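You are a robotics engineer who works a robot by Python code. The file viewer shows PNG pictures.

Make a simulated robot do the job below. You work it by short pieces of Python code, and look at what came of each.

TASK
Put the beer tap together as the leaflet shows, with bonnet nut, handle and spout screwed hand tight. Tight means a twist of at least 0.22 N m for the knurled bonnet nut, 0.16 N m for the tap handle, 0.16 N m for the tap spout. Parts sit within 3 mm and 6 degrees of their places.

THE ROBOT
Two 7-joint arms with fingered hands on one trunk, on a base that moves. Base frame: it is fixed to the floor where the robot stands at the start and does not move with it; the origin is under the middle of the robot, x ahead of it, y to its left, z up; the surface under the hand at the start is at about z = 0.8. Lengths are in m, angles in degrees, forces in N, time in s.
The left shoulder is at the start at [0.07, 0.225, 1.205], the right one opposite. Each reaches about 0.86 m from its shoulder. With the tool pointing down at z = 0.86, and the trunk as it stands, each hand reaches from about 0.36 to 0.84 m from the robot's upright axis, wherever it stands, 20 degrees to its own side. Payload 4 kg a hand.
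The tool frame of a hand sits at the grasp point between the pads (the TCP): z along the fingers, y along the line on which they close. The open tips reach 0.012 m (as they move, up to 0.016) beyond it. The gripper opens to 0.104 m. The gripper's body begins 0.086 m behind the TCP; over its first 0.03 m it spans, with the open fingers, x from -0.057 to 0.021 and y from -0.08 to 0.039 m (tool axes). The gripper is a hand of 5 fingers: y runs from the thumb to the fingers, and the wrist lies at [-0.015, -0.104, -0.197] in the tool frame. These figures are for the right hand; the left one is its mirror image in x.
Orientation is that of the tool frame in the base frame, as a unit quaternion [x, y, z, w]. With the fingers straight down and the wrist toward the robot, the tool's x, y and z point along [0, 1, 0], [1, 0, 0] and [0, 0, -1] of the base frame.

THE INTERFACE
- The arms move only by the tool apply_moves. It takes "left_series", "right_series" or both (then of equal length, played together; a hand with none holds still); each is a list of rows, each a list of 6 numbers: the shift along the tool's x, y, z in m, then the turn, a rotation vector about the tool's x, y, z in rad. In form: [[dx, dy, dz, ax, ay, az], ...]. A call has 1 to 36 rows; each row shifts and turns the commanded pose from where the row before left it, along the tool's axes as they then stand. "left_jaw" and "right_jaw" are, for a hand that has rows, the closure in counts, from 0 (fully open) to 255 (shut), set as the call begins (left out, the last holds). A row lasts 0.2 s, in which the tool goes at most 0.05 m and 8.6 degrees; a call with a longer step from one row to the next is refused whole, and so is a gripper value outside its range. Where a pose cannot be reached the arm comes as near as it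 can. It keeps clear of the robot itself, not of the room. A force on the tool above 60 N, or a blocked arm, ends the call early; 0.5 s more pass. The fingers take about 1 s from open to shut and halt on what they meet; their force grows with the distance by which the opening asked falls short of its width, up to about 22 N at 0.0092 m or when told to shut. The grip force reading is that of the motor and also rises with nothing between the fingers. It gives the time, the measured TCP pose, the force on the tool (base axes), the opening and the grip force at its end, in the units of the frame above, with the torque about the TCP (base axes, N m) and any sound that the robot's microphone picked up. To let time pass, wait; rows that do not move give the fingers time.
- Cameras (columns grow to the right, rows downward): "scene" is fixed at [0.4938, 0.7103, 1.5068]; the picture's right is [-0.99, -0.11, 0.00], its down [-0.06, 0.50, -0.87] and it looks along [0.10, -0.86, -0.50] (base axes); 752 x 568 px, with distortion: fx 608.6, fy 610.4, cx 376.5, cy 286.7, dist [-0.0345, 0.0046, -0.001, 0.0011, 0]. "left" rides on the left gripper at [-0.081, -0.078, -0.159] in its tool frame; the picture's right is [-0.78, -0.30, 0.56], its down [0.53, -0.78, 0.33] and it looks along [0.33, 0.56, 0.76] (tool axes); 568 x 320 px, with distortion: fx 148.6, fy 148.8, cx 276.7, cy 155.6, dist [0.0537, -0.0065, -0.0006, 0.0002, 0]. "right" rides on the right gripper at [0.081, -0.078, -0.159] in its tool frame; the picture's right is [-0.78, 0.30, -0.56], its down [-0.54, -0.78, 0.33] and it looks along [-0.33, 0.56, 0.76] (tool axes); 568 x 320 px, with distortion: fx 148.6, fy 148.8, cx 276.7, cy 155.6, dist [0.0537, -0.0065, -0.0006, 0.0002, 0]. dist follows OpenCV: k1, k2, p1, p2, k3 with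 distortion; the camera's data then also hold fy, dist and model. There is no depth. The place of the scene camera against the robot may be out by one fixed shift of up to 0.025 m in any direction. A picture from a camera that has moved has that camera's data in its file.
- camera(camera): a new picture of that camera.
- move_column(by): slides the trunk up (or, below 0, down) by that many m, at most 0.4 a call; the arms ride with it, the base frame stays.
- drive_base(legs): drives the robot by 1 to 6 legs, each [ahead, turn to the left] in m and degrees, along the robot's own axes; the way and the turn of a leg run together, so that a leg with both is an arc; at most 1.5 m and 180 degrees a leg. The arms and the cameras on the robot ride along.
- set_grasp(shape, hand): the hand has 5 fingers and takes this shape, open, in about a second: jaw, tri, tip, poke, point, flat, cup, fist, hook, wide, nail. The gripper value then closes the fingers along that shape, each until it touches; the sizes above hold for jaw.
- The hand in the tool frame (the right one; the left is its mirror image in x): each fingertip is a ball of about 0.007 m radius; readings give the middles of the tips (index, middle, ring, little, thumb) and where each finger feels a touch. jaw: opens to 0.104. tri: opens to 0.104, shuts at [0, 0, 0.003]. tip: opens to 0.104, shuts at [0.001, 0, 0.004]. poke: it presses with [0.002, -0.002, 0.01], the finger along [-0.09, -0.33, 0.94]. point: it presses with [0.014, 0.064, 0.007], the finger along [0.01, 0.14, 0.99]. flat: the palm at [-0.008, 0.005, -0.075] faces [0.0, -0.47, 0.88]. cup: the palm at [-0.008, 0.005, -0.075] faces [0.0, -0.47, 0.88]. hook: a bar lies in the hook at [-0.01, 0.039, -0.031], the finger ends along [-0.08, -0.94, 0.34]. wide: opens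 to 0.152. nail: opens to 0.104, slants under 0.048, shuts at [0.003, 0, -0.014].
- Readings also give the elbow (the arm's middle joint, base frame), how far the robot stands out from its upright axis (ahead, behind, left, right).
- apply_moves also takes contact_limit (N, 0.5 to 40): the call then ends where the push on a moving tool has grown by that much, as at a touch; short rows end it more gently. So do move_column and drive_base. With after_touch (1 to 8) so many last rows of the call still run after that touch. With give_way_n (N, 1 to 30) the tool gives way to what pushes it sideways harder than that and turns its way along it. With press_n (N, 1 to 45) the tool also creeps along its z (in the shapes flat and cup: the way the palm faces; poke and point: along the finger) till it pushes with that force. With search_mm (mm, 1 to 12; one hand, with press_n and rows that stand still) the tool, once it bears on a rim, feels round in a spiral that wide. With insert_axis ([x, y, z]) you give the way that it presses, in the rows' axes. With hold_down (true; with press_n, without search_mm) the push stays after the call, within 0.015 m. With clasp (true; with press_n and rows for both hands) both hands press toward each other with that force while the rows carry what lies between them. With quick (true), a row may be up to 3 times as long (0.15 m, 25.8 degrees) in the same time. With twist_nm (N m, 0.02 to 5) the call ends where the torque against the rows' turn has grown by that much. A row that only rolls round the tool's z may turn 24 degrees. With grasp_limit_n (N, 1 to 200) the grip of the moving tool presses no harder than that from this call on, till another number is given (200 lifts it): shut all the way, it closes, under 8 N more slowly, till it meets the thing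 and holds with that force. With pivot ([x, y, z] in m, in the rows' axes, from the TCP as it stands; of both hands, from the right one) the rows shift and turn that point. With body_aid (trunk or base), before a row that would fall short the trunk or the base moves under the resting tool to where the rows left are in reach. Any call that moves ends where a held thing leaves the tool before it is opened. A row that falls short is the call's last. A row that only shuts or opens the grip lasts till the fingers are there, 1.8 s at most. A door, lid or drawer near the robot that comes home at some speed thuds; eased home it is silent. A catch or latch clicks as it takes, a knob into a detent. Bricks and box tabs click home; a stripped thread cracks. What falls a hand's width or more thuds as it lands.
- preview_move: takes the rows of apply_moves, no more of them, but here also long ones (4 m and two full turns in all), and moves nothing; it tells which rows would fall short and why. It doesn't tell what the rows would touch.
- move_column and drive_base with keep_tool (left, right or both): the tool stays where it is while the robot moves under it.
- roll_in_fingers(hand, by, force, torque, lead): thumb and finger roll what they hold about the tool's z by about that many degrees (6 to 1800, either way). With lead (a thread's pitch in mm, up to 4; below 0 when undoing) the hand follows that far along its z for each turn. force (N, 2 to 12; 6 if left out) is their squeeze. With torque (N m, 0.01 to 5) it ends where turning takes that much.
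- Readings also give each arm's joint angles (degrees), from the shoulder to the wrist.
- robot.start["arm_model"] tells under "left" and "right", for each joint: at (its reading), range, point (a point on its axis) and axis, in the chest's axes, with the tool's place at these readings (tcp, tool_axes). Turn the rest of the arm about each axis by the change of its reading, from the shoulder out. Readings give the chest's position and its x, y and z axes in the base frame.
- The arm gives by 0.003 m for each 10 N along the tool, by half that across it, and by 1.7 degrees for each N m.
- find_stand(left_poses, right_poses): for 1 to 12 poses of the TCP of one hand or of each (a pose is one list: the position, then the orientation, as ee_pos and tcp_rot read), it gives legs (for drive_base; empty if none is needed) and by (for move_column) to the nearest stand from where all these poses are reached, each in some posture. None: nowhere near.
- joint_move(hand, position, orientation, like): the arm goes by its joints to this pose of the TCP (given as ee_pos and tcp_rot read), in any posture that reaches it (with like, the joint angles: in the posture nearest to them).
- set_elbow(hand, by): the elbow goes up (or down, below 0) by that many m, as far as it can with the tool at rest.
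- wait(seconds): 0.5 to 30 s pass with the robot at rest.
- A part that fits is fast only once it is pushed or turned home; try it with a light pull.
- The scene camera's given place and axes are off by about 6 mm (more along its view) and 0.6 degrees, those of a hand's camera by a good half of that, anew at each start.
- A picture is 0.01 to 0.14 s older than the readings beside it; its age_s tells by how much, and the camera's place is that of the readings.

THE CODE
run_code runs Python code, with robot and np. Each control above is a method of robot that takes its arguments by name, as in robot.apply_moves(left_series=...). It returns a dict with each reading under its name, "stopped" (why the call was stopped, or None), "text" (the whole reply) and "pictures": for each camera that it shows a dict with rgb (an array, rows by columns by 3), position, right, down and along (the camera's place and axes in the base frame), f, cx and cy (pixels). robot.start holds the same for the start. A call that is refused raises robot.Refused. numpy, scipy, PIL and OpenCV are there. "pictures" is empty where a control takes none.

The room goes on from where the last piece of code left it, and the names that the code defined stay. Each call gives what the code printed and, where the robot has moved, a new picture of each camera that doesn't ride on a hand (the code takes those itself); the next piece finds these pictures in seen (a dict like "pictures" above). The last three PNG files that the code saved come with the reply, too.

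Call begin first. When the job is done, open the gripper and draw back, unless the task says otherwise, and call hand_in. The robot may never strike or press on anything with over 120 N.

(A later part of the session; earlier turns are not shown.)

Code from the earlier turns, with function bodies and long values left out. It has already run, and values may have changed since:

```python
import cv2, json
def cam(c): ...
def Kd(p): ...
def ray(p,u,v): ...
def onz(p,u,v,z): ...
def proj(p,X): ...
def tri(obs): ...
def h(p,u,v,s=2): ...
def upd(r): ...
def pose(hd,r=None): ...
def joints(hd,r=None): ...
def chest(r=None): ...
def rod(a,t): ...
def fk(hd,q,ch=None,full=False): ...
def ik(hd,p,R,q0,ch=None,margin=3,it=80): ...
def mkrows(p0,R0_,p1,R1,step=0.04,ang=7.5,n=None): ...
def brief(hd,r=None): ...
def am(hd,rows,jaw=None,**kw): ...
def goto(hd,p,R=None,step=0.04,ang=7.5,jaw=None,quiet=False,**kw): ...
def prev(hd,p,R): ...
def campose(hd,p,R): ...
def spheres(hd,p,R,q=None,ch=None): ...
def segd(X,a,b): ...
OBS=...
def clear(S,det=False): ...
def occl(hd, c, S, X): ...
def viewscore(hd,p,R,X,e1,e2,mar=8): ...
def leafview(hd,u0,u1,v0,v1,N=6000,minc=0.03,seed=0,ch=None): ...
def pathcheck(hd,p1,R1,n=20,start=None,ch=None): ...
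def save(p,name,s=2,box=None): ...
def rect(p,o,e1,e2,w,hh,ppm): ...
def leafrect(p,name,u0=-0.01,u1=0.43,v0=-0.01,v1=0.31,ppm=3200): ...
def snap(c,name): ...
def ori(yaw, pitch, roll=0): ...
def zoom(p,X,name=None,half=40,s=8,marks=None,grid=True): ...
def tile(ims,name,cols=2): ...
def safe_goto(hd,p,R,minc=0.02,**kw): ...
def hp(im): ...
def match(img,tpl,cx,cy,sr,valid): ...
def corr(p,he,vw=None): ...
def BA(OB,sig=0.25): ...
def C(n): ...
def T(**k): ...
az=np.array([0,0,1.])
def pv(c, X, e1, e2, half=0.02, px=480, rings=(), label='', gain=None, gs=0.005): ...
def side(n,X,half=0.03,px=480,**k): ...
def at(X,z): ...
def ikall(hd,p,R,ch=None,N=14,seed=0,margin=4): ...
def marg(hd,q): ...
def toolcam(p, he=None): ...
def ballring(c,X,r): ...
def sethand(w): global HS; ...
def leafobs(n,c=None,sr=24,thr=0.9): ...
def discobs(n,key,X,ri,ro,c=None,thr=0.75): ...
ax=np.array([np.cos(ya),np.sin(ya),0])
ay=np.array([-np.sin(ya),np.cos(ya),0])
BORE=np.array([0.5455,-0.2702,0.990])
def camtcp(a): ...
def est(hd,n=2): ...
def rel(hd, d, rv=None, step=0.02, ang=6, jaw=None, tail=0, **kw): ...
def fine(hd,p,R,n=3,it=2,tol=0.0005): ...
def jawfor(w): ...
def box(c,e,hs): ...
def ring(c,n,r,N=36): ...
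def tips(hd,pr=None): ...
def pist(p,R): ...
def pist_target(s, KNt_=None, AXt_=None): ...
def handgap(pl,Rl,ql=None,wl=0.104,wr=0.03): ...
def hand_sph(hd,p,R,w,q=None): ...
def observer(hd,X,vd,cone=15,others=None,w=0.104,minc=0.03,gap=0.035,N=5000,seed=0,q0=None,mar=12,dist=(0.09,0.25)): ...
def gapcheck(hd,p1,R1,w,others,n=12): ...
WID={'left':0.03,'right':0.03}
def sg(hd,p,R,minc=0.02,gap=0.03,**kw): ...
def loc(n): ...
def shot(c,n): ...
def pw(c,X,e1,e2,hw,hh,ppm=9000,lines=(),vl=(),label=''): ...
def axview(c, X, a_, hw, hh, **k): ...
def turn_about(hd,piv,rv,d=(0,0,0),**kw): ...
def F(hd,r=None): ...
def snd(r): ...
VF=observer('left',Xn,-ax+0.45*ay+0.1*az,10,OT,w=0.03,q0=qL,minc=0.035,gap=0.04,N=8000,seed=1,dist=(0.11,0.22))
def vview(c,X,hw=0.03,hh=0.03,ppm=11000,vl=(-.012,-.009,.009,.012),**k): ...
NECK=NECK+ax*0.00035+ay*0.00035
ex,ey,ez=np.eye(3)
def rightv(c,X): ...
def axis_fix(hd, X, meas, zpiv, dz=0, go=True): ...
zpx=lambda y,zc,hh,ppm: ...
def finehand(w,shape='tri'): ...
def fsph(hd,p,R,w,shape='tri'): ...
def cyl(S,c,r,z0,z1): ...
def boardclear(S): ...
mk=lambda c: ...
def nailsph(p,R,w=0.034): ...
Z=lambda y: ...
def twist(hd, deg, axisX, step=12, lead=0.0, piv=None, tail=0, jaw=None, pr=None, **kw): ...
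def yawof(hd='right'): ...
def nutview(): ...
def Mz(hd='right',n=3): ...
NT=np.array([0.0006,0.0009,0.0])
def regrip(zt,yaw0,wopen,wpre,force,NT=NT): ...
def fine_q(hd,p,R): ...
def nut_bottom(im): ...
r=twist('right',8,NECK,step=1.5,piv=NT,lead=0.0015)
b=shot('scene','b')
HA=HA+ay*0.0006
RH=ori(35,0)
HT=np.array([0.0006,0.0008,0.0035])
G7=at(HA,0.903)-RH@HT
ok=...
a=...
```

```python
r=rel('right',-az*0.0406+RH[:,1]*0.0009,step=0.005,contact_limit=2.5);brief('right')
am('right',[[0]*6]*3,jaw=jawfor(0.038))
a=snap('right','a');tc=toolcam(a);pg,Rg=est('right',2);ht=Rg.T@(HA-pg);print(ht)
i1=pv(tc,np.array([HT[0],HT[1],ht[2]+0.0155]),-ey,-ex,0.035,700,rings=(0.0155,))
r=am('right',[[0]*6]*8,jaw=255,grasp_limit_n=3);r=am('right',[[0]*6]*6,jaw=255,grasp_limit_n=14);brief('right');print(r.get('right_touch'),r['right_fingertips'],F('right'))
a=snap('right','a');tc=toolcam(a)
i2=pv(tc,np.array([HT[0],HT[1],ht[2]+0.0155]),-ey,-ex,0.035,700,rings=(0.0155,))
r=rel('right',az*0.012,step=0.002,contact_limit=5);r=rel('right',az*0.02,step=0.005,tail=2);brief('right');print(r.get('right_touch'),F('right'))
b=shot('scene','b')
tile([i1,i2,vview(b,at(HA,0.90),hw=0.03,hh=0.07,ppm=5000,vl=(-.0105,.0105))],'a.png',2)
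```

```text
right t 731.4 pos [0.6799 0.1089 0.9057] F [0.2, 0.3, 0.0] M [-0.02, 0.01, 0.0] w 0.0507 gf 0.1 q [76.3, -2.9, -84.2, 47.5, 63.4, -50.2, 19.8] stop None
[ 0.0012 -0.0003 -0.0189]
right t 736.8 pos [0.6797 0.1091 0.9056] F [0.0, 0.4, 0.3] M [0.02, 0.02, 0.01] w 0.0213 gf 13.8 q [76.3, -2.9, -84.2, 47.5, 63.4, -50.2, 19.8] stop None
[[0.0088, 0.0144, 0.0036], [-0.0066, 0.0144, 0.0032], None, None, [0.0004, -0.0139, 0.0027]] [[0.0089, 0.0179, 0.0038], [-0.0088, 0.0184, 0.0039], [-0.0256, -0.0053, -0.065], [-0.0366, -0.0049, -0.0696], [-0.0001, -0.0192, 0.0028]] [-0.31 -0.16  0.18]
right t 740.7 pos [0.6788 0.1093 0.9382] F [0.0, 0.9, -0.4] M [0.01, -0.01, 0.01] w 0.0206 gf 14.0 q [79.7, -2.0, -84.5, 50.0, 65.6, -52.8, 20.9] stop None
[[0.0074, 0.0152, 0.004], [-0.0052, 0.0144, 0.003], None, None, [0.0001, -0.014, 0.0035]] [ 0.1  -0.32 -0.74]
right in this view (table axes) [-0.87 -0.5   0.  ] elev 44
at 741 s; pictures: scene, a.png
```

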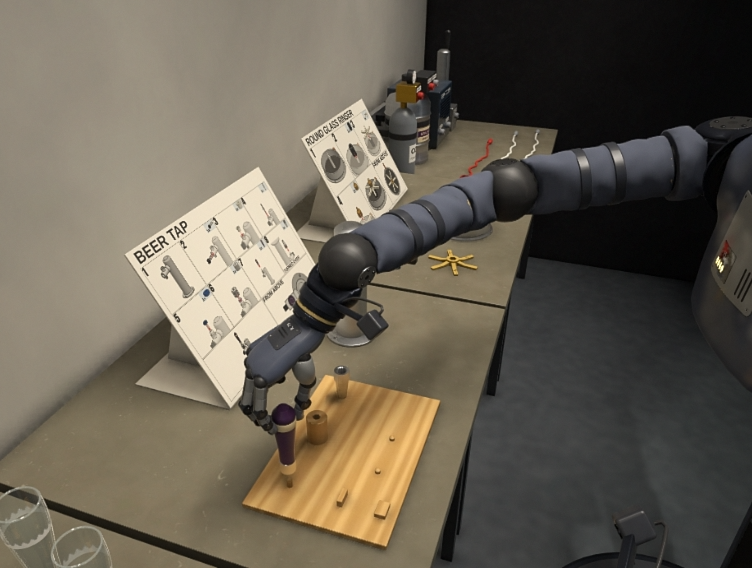

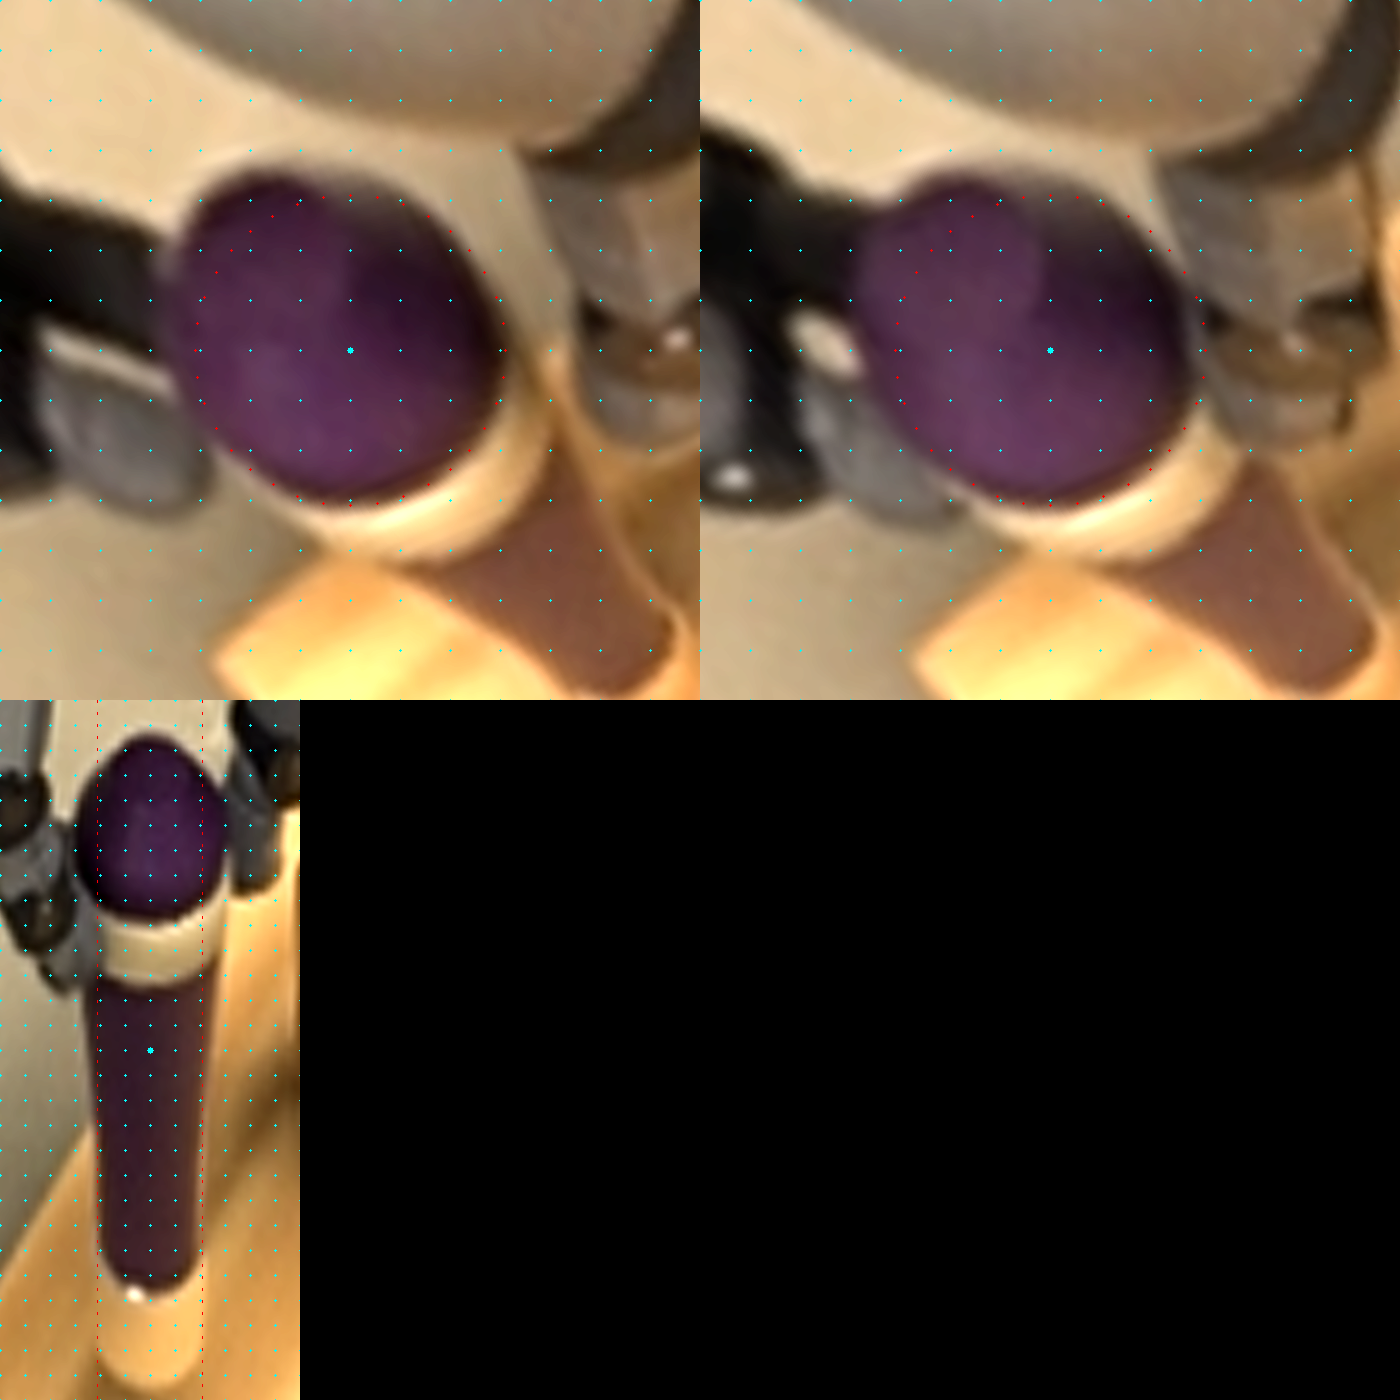

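```python
WID['right']=0.031
rel('right',az*0.05,step=0.01)
sg('right',[0.62,0.05,1.03],RH,step=0.02,quiet=True)
r=upd(robot.move_column(by=0.10));brief('right');print(r['chest position'])
RN0=ori(85,0);HB=np.array([0.0006,0.0008,0.096])
TH=at(NECK,1.082)-RN0@HB
ok=sg('right',[0.58,-0.10,1.20],ori(55,0),step=0.025) and sg('right',TH+az*0.02,RN0,step=0.02) and sg('right',TH,RN0,step=0.01)
VF2=(None,VF[1]+np.array([-0.03,0.03,0.055]),VF[2])
ok=ok and sg('left',[0.58,0.12,1.10],ori(-10,45),step=0.04,quiet=True) and sg('left',[0.62,-0.05,1.10],VF[2],step=0.035,quiet=True) and sg('left',VF2[1],VF[2],step=0.025)
a=shot('left','a');b=shot('scene','b')
tile([vview(c,at(NECK,1.12),hw=0.025,hh=0.075,ppm=9000,vl=(-.0155,-.0105,-.0047,.0047,.0105,.0155)) for c in (a,b)],'a.png')
```

```text
right t 745.5 pos [0.6216 0.0506 1.1295] F [-0.3, -0.5, -0.9] M [0.02, -0.04, 0.0] w 0.0211 gf 14.1 q [86.5, 15.0, -81.5, 79.8, 66.6, -64.8, 32.4] stop None
[0.0011, 0.0004, 1.3086]
right t 747.5 pos [ 0.5758 -0.0975  1.201 ] F [0.8, -0.1, -0.9] M [-0.01, -0.03, 0.01] w 0.0211 gf 13.7 q [87.6, 39.8, -71.3, 93.9, 89.8, -69.7, -0.9] stop None
   err mm [-4.2  2.5  1. ] deg 0.71
right t 749.8 pos [ 0.5777 -0.2807  1.1984] F [0.1, 0.1, -0.7] M [-0.01, 0.01, 0.03] w 0.0211 gf 14.7 q [83.6, 48.5, -62.5, 70.4, 111.5, -92.9, -59.6] stop None
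   err mm [ 2.4541 -3.616   0.4   ] deg 0.38
right t 750.8 pos [ 0.5776 -0.2766  1.1776] F [0.2, -0.2, -1.3] M [0.01, 0.0, -0.01] w 0.0204 gf 14.1 q [81.5, 50.0, -63.9, 73.1, 111.5, -89.2, -59.8] stop None
   err mm [ 2.3541  0.484  -0.4   ] deg 0.2
left t 756.5 pos [ 0.6491 -0.1476  1.1028] F [-0.3, 0.6, 0.5] M [0.03, 0.01, 0.01] w 0.0001 gf 0.1 q [51.5, -5.2, -88.0, 60.8, -68.8, -75.3, 147.9] stop None
   err mm [ 0.8602 -2.1468 -1.014 ] deg 0.24
right in this view (table axes) [-0.42 -0.91  0.  ] elev -10
right in this view (table axes) [-0.96 -0.3   0.  ] elev 21
at 756 s; pictures: scene, a.png
```

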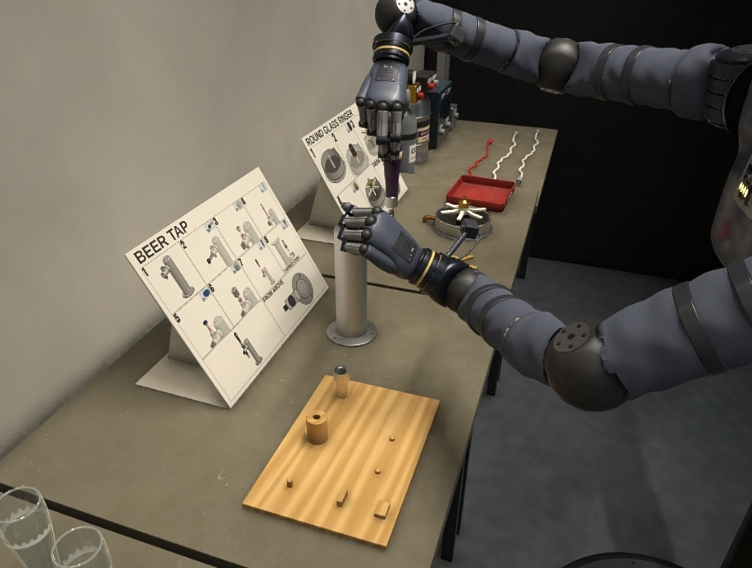

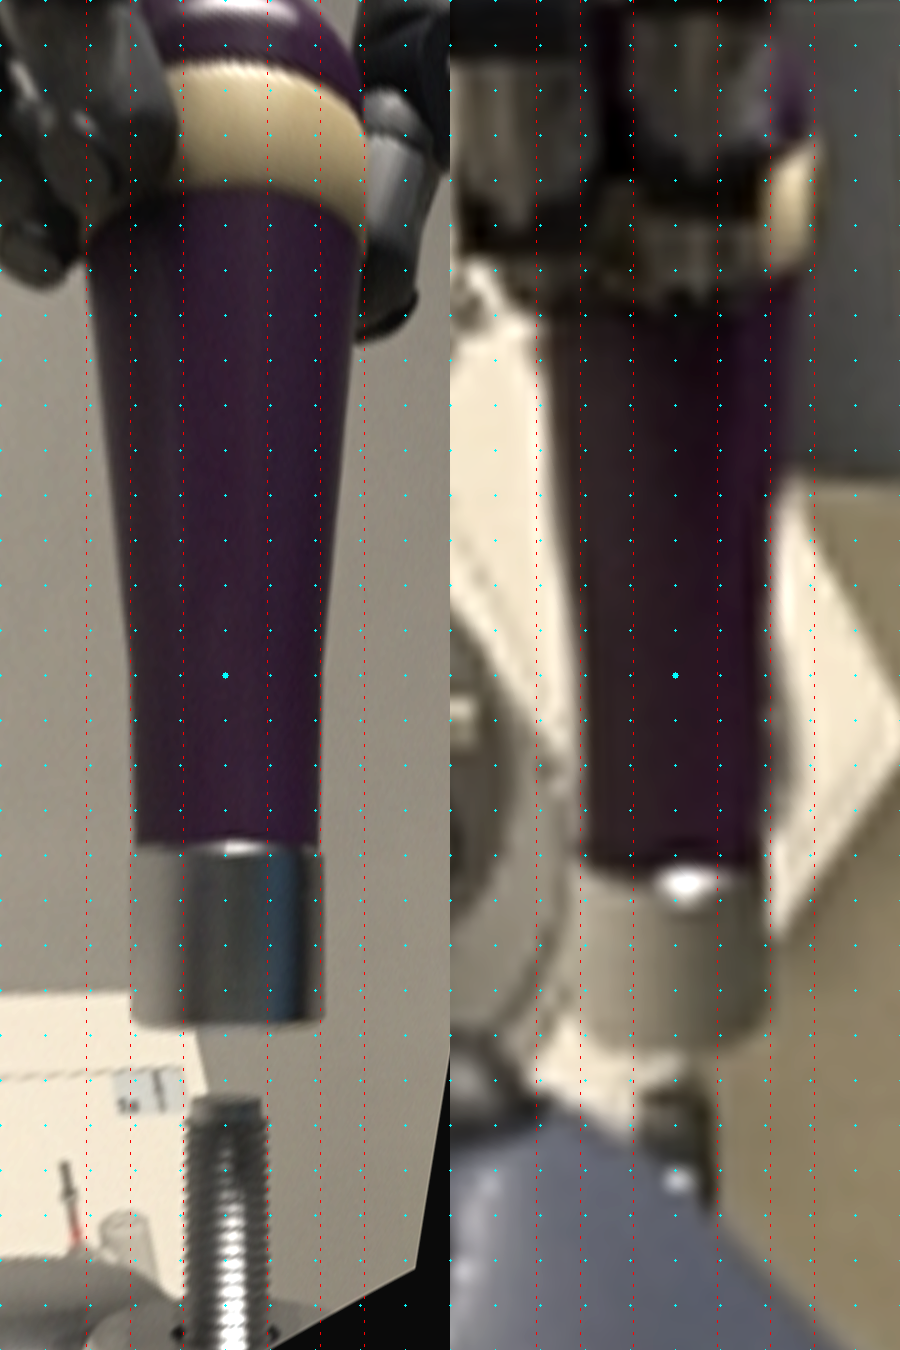

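```python
def hview(): return vview(shot('left','a'),at(NECK,1.085),hw=0.02,hh=0.04,ppm=9000,vl=(-.0105,-.0047,.0047,.0105))
rel('right',-az*0.005,step=0.002)
ims=[hview()]
r=rel('right',-az*0.022,step=0.001,contact_limit=2.5);brief('right');print(F('right'),snd(r))
ims.append(hview());tile(ims,'a.png',4)
```

```text
right in this view (table axes) [-0.43 -0.9   0.  ] elev 3
right t 761.4 pos [ 0.5764 -0.2775  1.1569] F [0.8, -1.3, -1.8] M [0.01, -0.01, -0.01] w 0.02 gf 13.5 q [79.4, 50.3, -63.7, 73.7, 111.0, -87.7, -60.6] stop stopped in row 17 (right hand): the force on the tool changed by as much as was asked; the commanded pose now lies on the row's line, as far along as the tool got
[ 1.06 -1.09 -1.8 ] ["stopped in row 17 (right hand): the force on the tool changed by as much as was asked; the commanded pose now lies on the row's line, as far along as the tool got"]
right in this view (table axes) [-0.43 -0.9   0.  ] elev 3
at 761 s; pictures: scene, a.png
```

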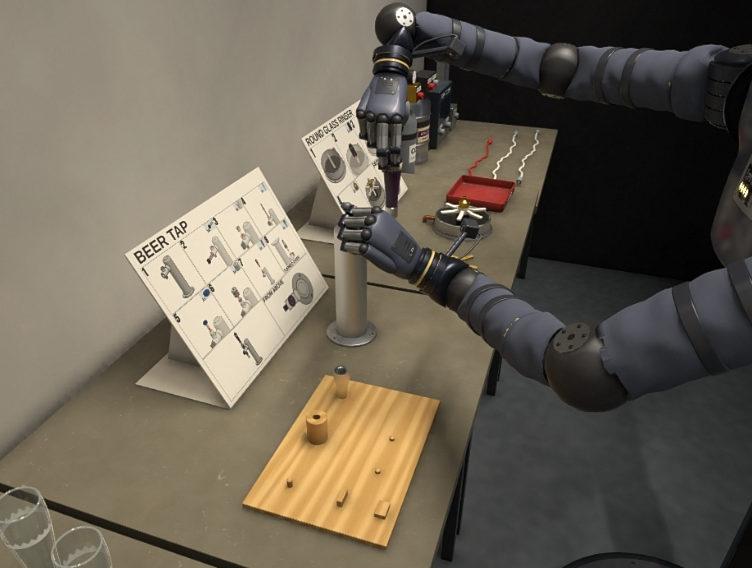

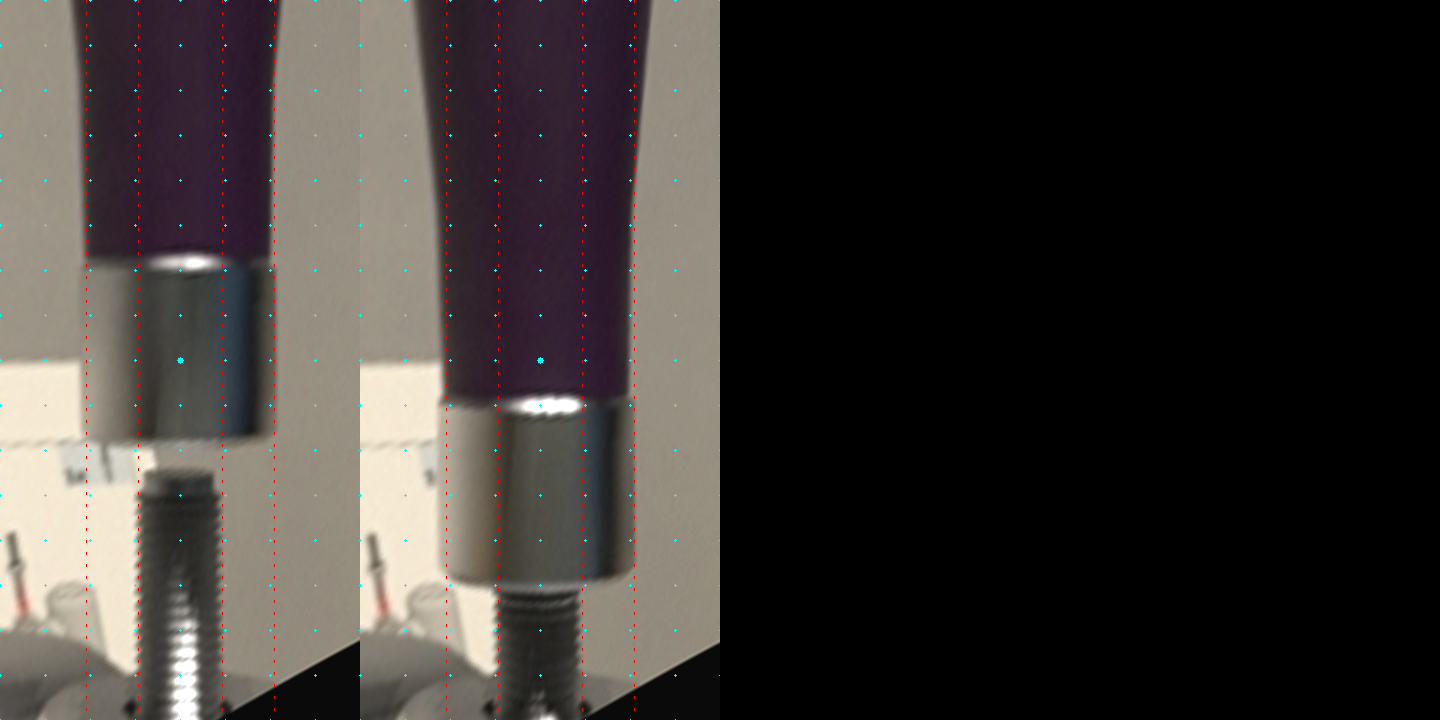

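```python
r=am('right',[[0]*6]*5,press_n=3);brief('right');print(F('right'))
ims=[hview()]
pr=est('right',3);print('axis in tool',pr[1].T@(at(NECK,pr[0][2])-pr[0]),yawof())
for k in range(2):
    r=twist('right',52,NECK,step=6,piv=NT,press_n=3,twist_nm=0.12);brief('right');print(yawof(),F('right'),snd(r))
    ims.append(hview())
    if r['stopped']: break
tile(ims,'a.png',4)
```

```text
right t 762.5 pos [ 0.5766 -0.2773  1.1566] F [-0.3, -1.1, 3.0] M [0.03, 0.01, 0.03] w 0.0206 gf 14.5 q [79.3, 50.2, -63.6, 73.6, 111.0, -87.7, -60.8] stop None
[ 0.81 -1.55  2.14]
right in this view (table axes) [-0.43 -0.9   0.  ] elev 3
axis in tool [ 0.0013  0.0007 -0.    ] 84.8
right t 765.8 pos [ 0.5739 -0.278   1.1577] F [0.3, -2.9, 3.1] M [-0.01, -0.01, 0.05] w 0.02 gf 13.5 q [77.5, 61.9, -65.9, 99.7, 84.0, -66.5, 3.4] stop None
33.0 [ 0.93 -2.76  3.1 ] []
right in this view (table axes) [-0.43 -0.9   0.  ] elev 3
right t 768.0 pos [ 0.5739 -0.2767  1.1562] F [-1.0, -3.2, 1.9] M [-0.03, 0.02, 0.03] w 0.02 gf 14.1 q [79.6, 54.7, -69.0, 109.4, 52.6, -91.0, 67.8] stop None
-19.2 [-0.28 -3.34  1.9 ] []
right in this view (table axes) [-0.43 -0.9   0.  ] elev 3
at 768 s; pictures: scene, a.png
```

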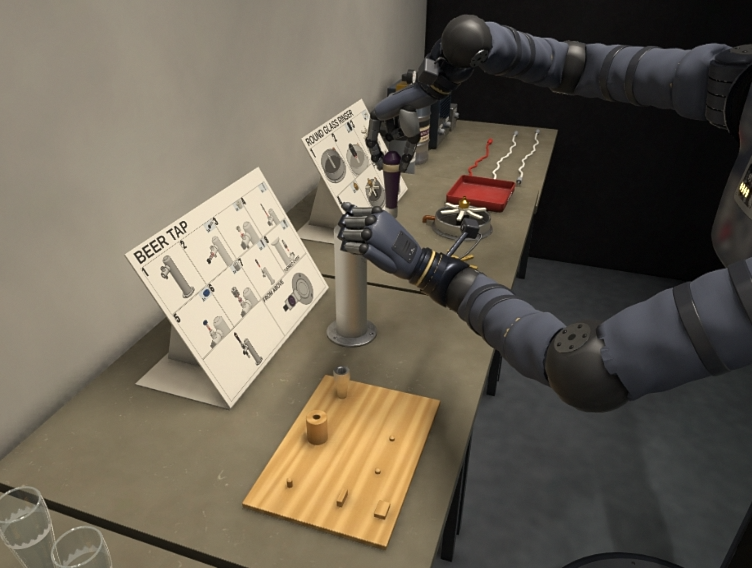

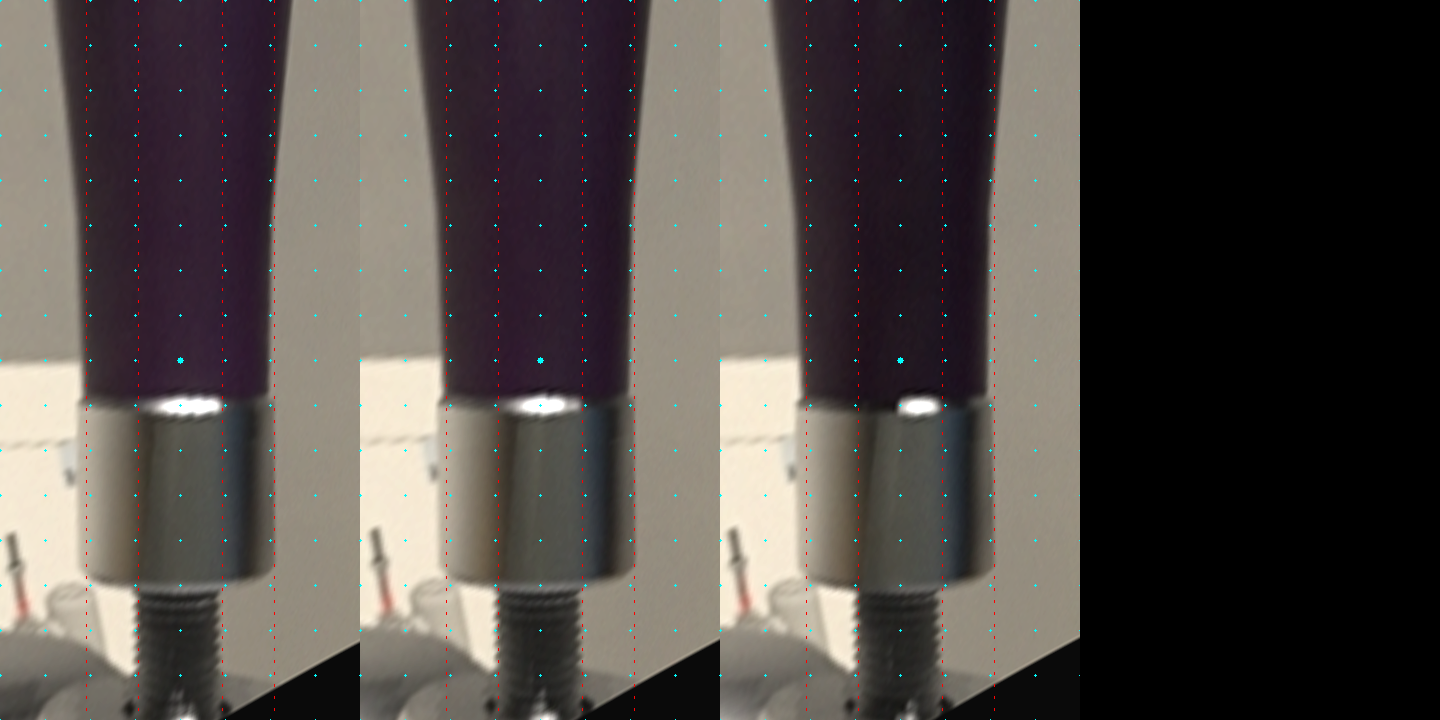

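```python
def edge(g,y0,y1,x0,x1,sgn=1):
    col=cv2.GaussianBlur(g[y0:y1,x0:x1].astype(float).sum(2).mean(1).reshape(-1,1),(0,0),2).ravel();d=np.diff(col)*sgn;i=int(np.argmax(d[1:-1]))+1
    return round(float(y0+i+0.5*(d[i-1]-d[i+1])/(d[i-1]-2*d[i]+d[i+1])),1)
print([edge(i,370,520,100,125) for i in ims])
rel('right',-ay*0.0006+az*0.0005,tail=2);print(F('right'))
totH=104;ims=[]
for k in range(4):
    regrip(1.1565-totH/360*0.0015,88,0.043,0.035,14)
    f0=F('right');y0=yawof()
    r=twist('right',112,NECK,step=6,piv=NT,press_n=2,twist_nm=0.12);totH+=y0-yawof()
    im=hview();ims.append(im);print(k,'total',round(totH),'F0',f0,'F',F('right'),'M',r['right_moment'],'z',pose('right')[0][2],'edge px',edge(im,370,520,100,125),snd(r))
    if r['stopped']: break
tile(ims,'a.png',4)
```

```text
[407.7, 407.8, 409.9]
[ 0.05 -1.23  1.05]
right in this view (table axes) [-0.43 -0.9   0.  ] elev 3
0 total 216 F0 [-0.15  0.11 -0.03] F [ 1.22 -1.78  1.2 ] M [-0.02, -0.03, 0.03] z 1.1542 edge px 413.9 []
right in this view (table axes) [-0.43 -0.9   0.  ] elev 3
1 total 328 F0 [ 0.18 -0.09 -0.03] F [ 0.19 -2.21  0.6 ] M [0.01, 0.02, 0.01] z 1.1543 edge px 418.6 []
right in this view (table axes) [-0.43 -0.9   0.  ] elev 3
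2 total 440 F0 [0.07 0.16 0.34] F [-1.27 -1.21  0.8 ] M [-0.02, -0.01, 0.01] z 1.1538 edge px 421.5 []
right in this view (table axes) [-0.43 -0.9   0.  ] elev 3
3 total 552 F0 [ 0.2  -0.3   0.15] F [-0.53 -2.68  2.4 ] M [0.01, 0.03, 0.07] z 1.1542 edge px 424.5 []
at 826 s; pictures: scene, a.png
```

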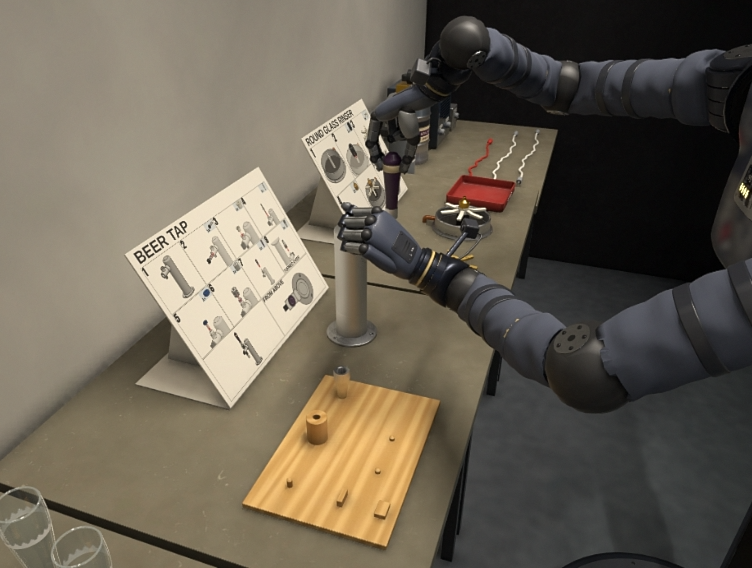

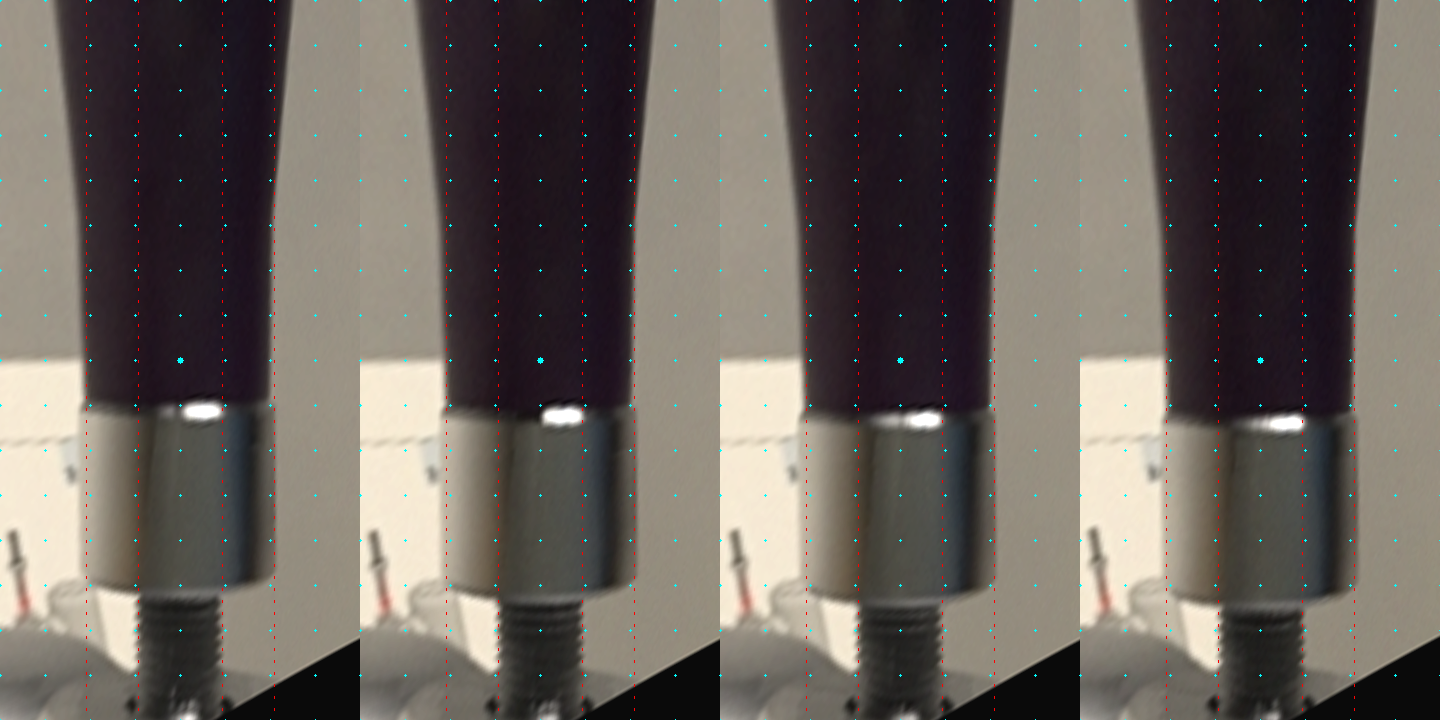

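```python
ims=[]
for k in range(10):
    regrip(1.156-totH/360*0.0015,88,0.043,0.035,16)
    f0=F('right');y0=yawof()
    r=twist('right',112,NECK,step=6,piv=NT,press_n=2,twist_nm=0.12);totH+=y0-yawof()
    im=hview();ims.append(im);print(k,'total',round(totH),'F0',f0,'F',F('right'),'M',r['right_moment'],'z',pose('right')[0][2],'edge px',edge(im,370,560,100,125),snd(r))
    if r['stopped']: break
print(yawof(),Mz())
tile(ims[-4:],'a.png',4)
```

```text
right in this view (table axes) [-0.43 -0.9   0.  ] elev 3
0 total 664 F0 [-0.05  0.35  0.06] F [ 1.55 -0.06  1.8 ] M [-0.03, -0.03, 0.02] z 1.1544 edge px 428.1 []
right in this view (table axes) [-0.43 -0.9   0.  ] elev 3
1 total 776 F0 [-0.    0.14  0.18] F [-0.74 -0.37  0.4 ] M [-0.04, 0.01, 0.06] z 1.1531 edge px 432.6 []
right in this view (table axes) [-0.43 -0.9   0.  ] elev 3
2 total 888 F0 [ 0.13  0.07 -0.07] F [-0.82  0.02  2.4 ] M [-0.05, 0.01, 0.04] z 1.153 edge px 437.9 []
right in this view (table axes) [-0.42 -0.91  0.  ] elev 3
3 total 1000 F0 [-0.1   0.82  0.19] F [ 0.82 -2.28  0.1 ] M [-0.01, -0.05, 0.03] z 1.1523 edge px 442.4 []
right in this view (table axes) [-0.43 -0.91  0.  ] elev 3
4 total 1112 F0 [ 0.1   0.49 -0.04] F [ 0.31 -2.29  1.7 ] M [-0.03, -0.06, 0.02] z 1.1512 edge px 445.6 []
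right in this view (table axes) [-0.42 -0.91  0.  ] elev 3
5 total 1224 F0 [-0.08  0.86  0.02] F [-1.02 -0.94  2.4 ] M [-0.03, 0.0, 0.03] z 1.1504 edge px 448.3 []
right in this view (table axes) [-0.42 -0.91  0.  ] elev 3
6 total 1336 F0 [-0.07 -0.05  0.06] F [-1.75 -2.24  1.9 ] M [-0.05, 0.02, 0.02] z 1.1493 edge px 453.2 []
right in this view (table axes) [-0.43 -0.9   0.  ] elev 3
7 total 1447 F0 [-0.26  0.77 -0.02] F [1.13 0.46 0.8 ] M [-0.03, -0.02, 0.12] z 1.1492 edge px 458.1 []
right in this view (table axes) [-0.43 -0.9   0.  ] elev 3
8 total 1460 F0 [ 0.18 -0.15 -0.15] F [ 0.62 -1.4   0.4 ] M [0.01, 0.01, 0.12] z 1.1486 edge px 458.6 ['stopped in row 3 (right hand): the torque grew by the amount asked; the commanded pose is now the measured one']
74.6 [-0.013  0.023  0.15 ]
at 950 s; pictures: scene, a.png
```

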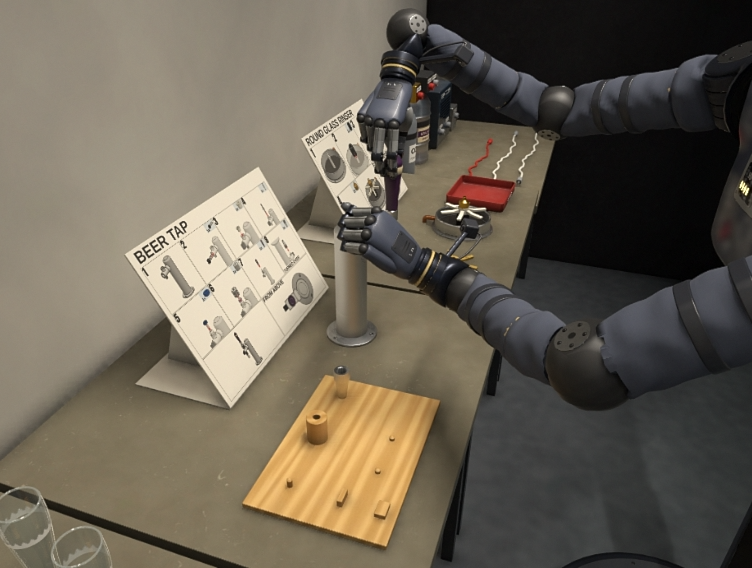

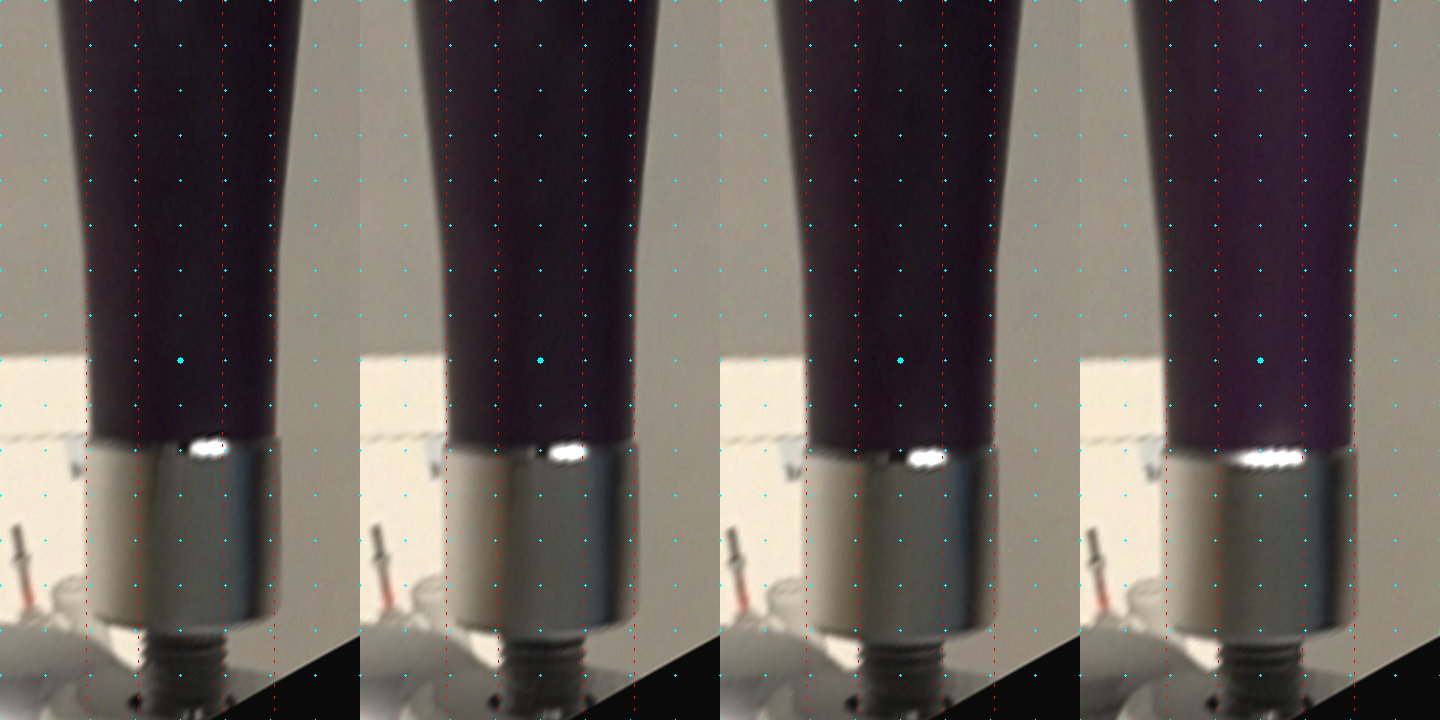

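```python
am('right',[[0]*6]*3,jaw=255,grasp_limit_n=200)
for k in range(16):
    r=twist('right',3,NECK,step=1.5,piv=NT,lead=0.0015);m=Mz(n=4)
    print(k,yawof(),m,F('right'),snd(r))
    if m[2]>0.245: break
print(Mz(n=6))
tile([hview()],'a.png',1)
```

```text
0 71.7 [-0.007 -0.01   0.118] [ 0.97 -1.21 -0.44] []
1 68.8 [ 0.022 -0.01   0.082] [ 2.05 -1.34 -0.26] []
2 65.5 [0.005 0.008 0.055] [ 2.19 -1.18 -0.11] []
3 62.6 [ 0.01  -0.03   0.115] [ 3.03 -1.5   0.19] []
4 59.5 [ 0.023 -0.015  0.095] [ 3.69 -1.75 -0.02] []
5 56.4 [-0.02  -0.025  0.058] [ 2.7  -1.47 -0.31] []
6 53.4 [ 0.03  -0.042  0.032] [ 2.67 -1.57  0.17] []
7 50.6 [-0.008 -0.005  0.088] [ 2.17 -1.68  0.2 ] []
8 47.7 [-0.01  -0.017  0.115] [ 2.13 -1.76  0.19] []
9 44.8 [ 0.022 -0.012  0.098] [ 2.57 -2.91  0.17] []
10 41.6 [ 0.008 -0.025  0.108] [ 2.04 -2.88  0.27] []
11 38.3 [-0.022 -0.015  0.082] [ 2.53 -3.19  0.3 ] []
12 35.5 [ 0.    -0.008  0.125] [ 2.63 -2.89 -0.02] []
13 32.4 [-0.005 -0.018  0.075] [ 3.09 -3.44  0.29] []
14 29.6 [-0.01  -0.022  0.04 ] [ 1.84 -2.6  -0.17] []
15 26.9 [-0.008 -0.012  0.132] [ 1.5  -1.85  0.09] []
[ 0.002 -0.005  0.093]
right in this view (table axes) [-0.42 -0.91  0.  ] elev 3
at 1002 s; pictures: scene, a.png
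```

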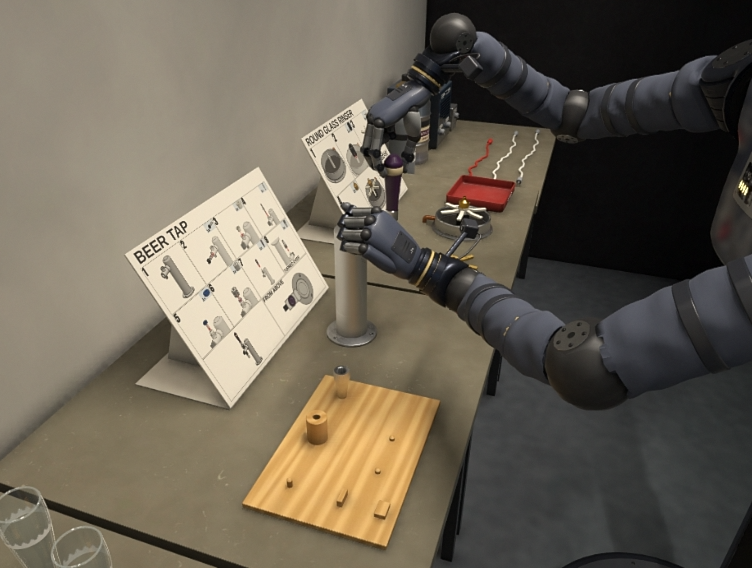

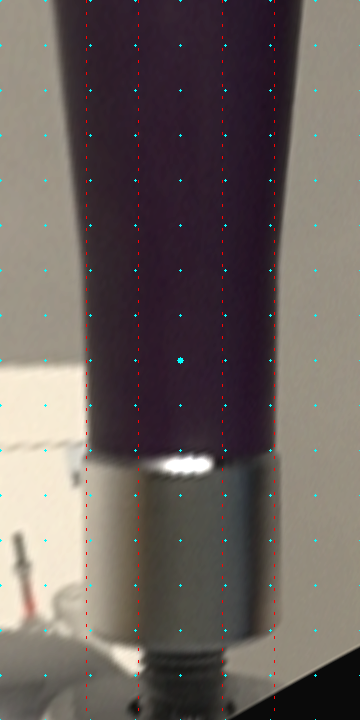

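```python
print(r['text'][-700:])
am('right',[[0]*6]*3,jaw=jawfor(0.043));print(Mz(n=3))
a0=shot('left','h1')
sg('left',VF[1]+np.array([-0.045,0.02,-0.02]),VF[2],step=0.02)
a=shot('left','h2');save(a,'b.png')
tile([vview(a0,at(NECK,1.06),hw=0.02,hh=0.03,ppm=14000,vl=()),vview(a,at(NECK,1.06),hw=0.02,hh=0.03,ppm=14000,vl=()),pw(a,BORE-ax*0.02,-ay,az,0.02,0.03,ppm=14000,lines=(-.011,.011),vl=(-.008,.008))],'a.png',3)
```

```text
21.8
right_shape: tri
right_fingertips: [[0.0094, 0.0186, 0.0027], [-0.009, 0.0161, 0.0045], [-0.0243, -0.0037, -0.0654], [-0.0373, -0.0053, -0.0703], [-0.0016, -0.0179, 0.0023]]
right_touch: [[0.0085, 0.0152, 0.0039], [-0.0057, 0.0124, 0.0027], -, -, [-0.0005, -0.0132, 0.0023]]
right_joint angles: [53.0, 51.0, -31.7, 102.2, 66.4, -83.6, 6.6]
right_elbow: [0.2553, -0.4757, 1.1935]
right joints allow a turn about the tool's z of: [180.0, -160.0]
trunk travel left (down, up): [-0.807, 0.133]
robot x, y, heading: [0.0016, -0.0011, 0.1]
stands out: [0.645, 0.27, 0.308, 0.556]
chest position: [-0.0005, -0.0007, 1.3121]
chest axes: [[1.0, 0.0, -0.0008], [0.0, 1.0, 0.0008], [0.0008, -0.0008, 1.0]]
[ 0.013  0.007 -0.01 ]
left t 1008.1 pos [ 0.6328 -0.1557  1.0317] F [1.0, 0.1, -0.4] M [0.01, 0.01, -0.02] w 0.0001 gf 0.0 q [45.5, -12.1, -91.5, 44.0, -74.7, -77.7, 159.5] stop None
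   err mm [-0.4398 -0.2468  2.886 ] deg 0.38
right in this view (table axes) [-0.43 -0.9   0.  ] elev 13
right in this view (table axes) [-0.32 -0.95  0.  ] elev -14
at 1008 s; pictures: scene, b.png, a.png
```

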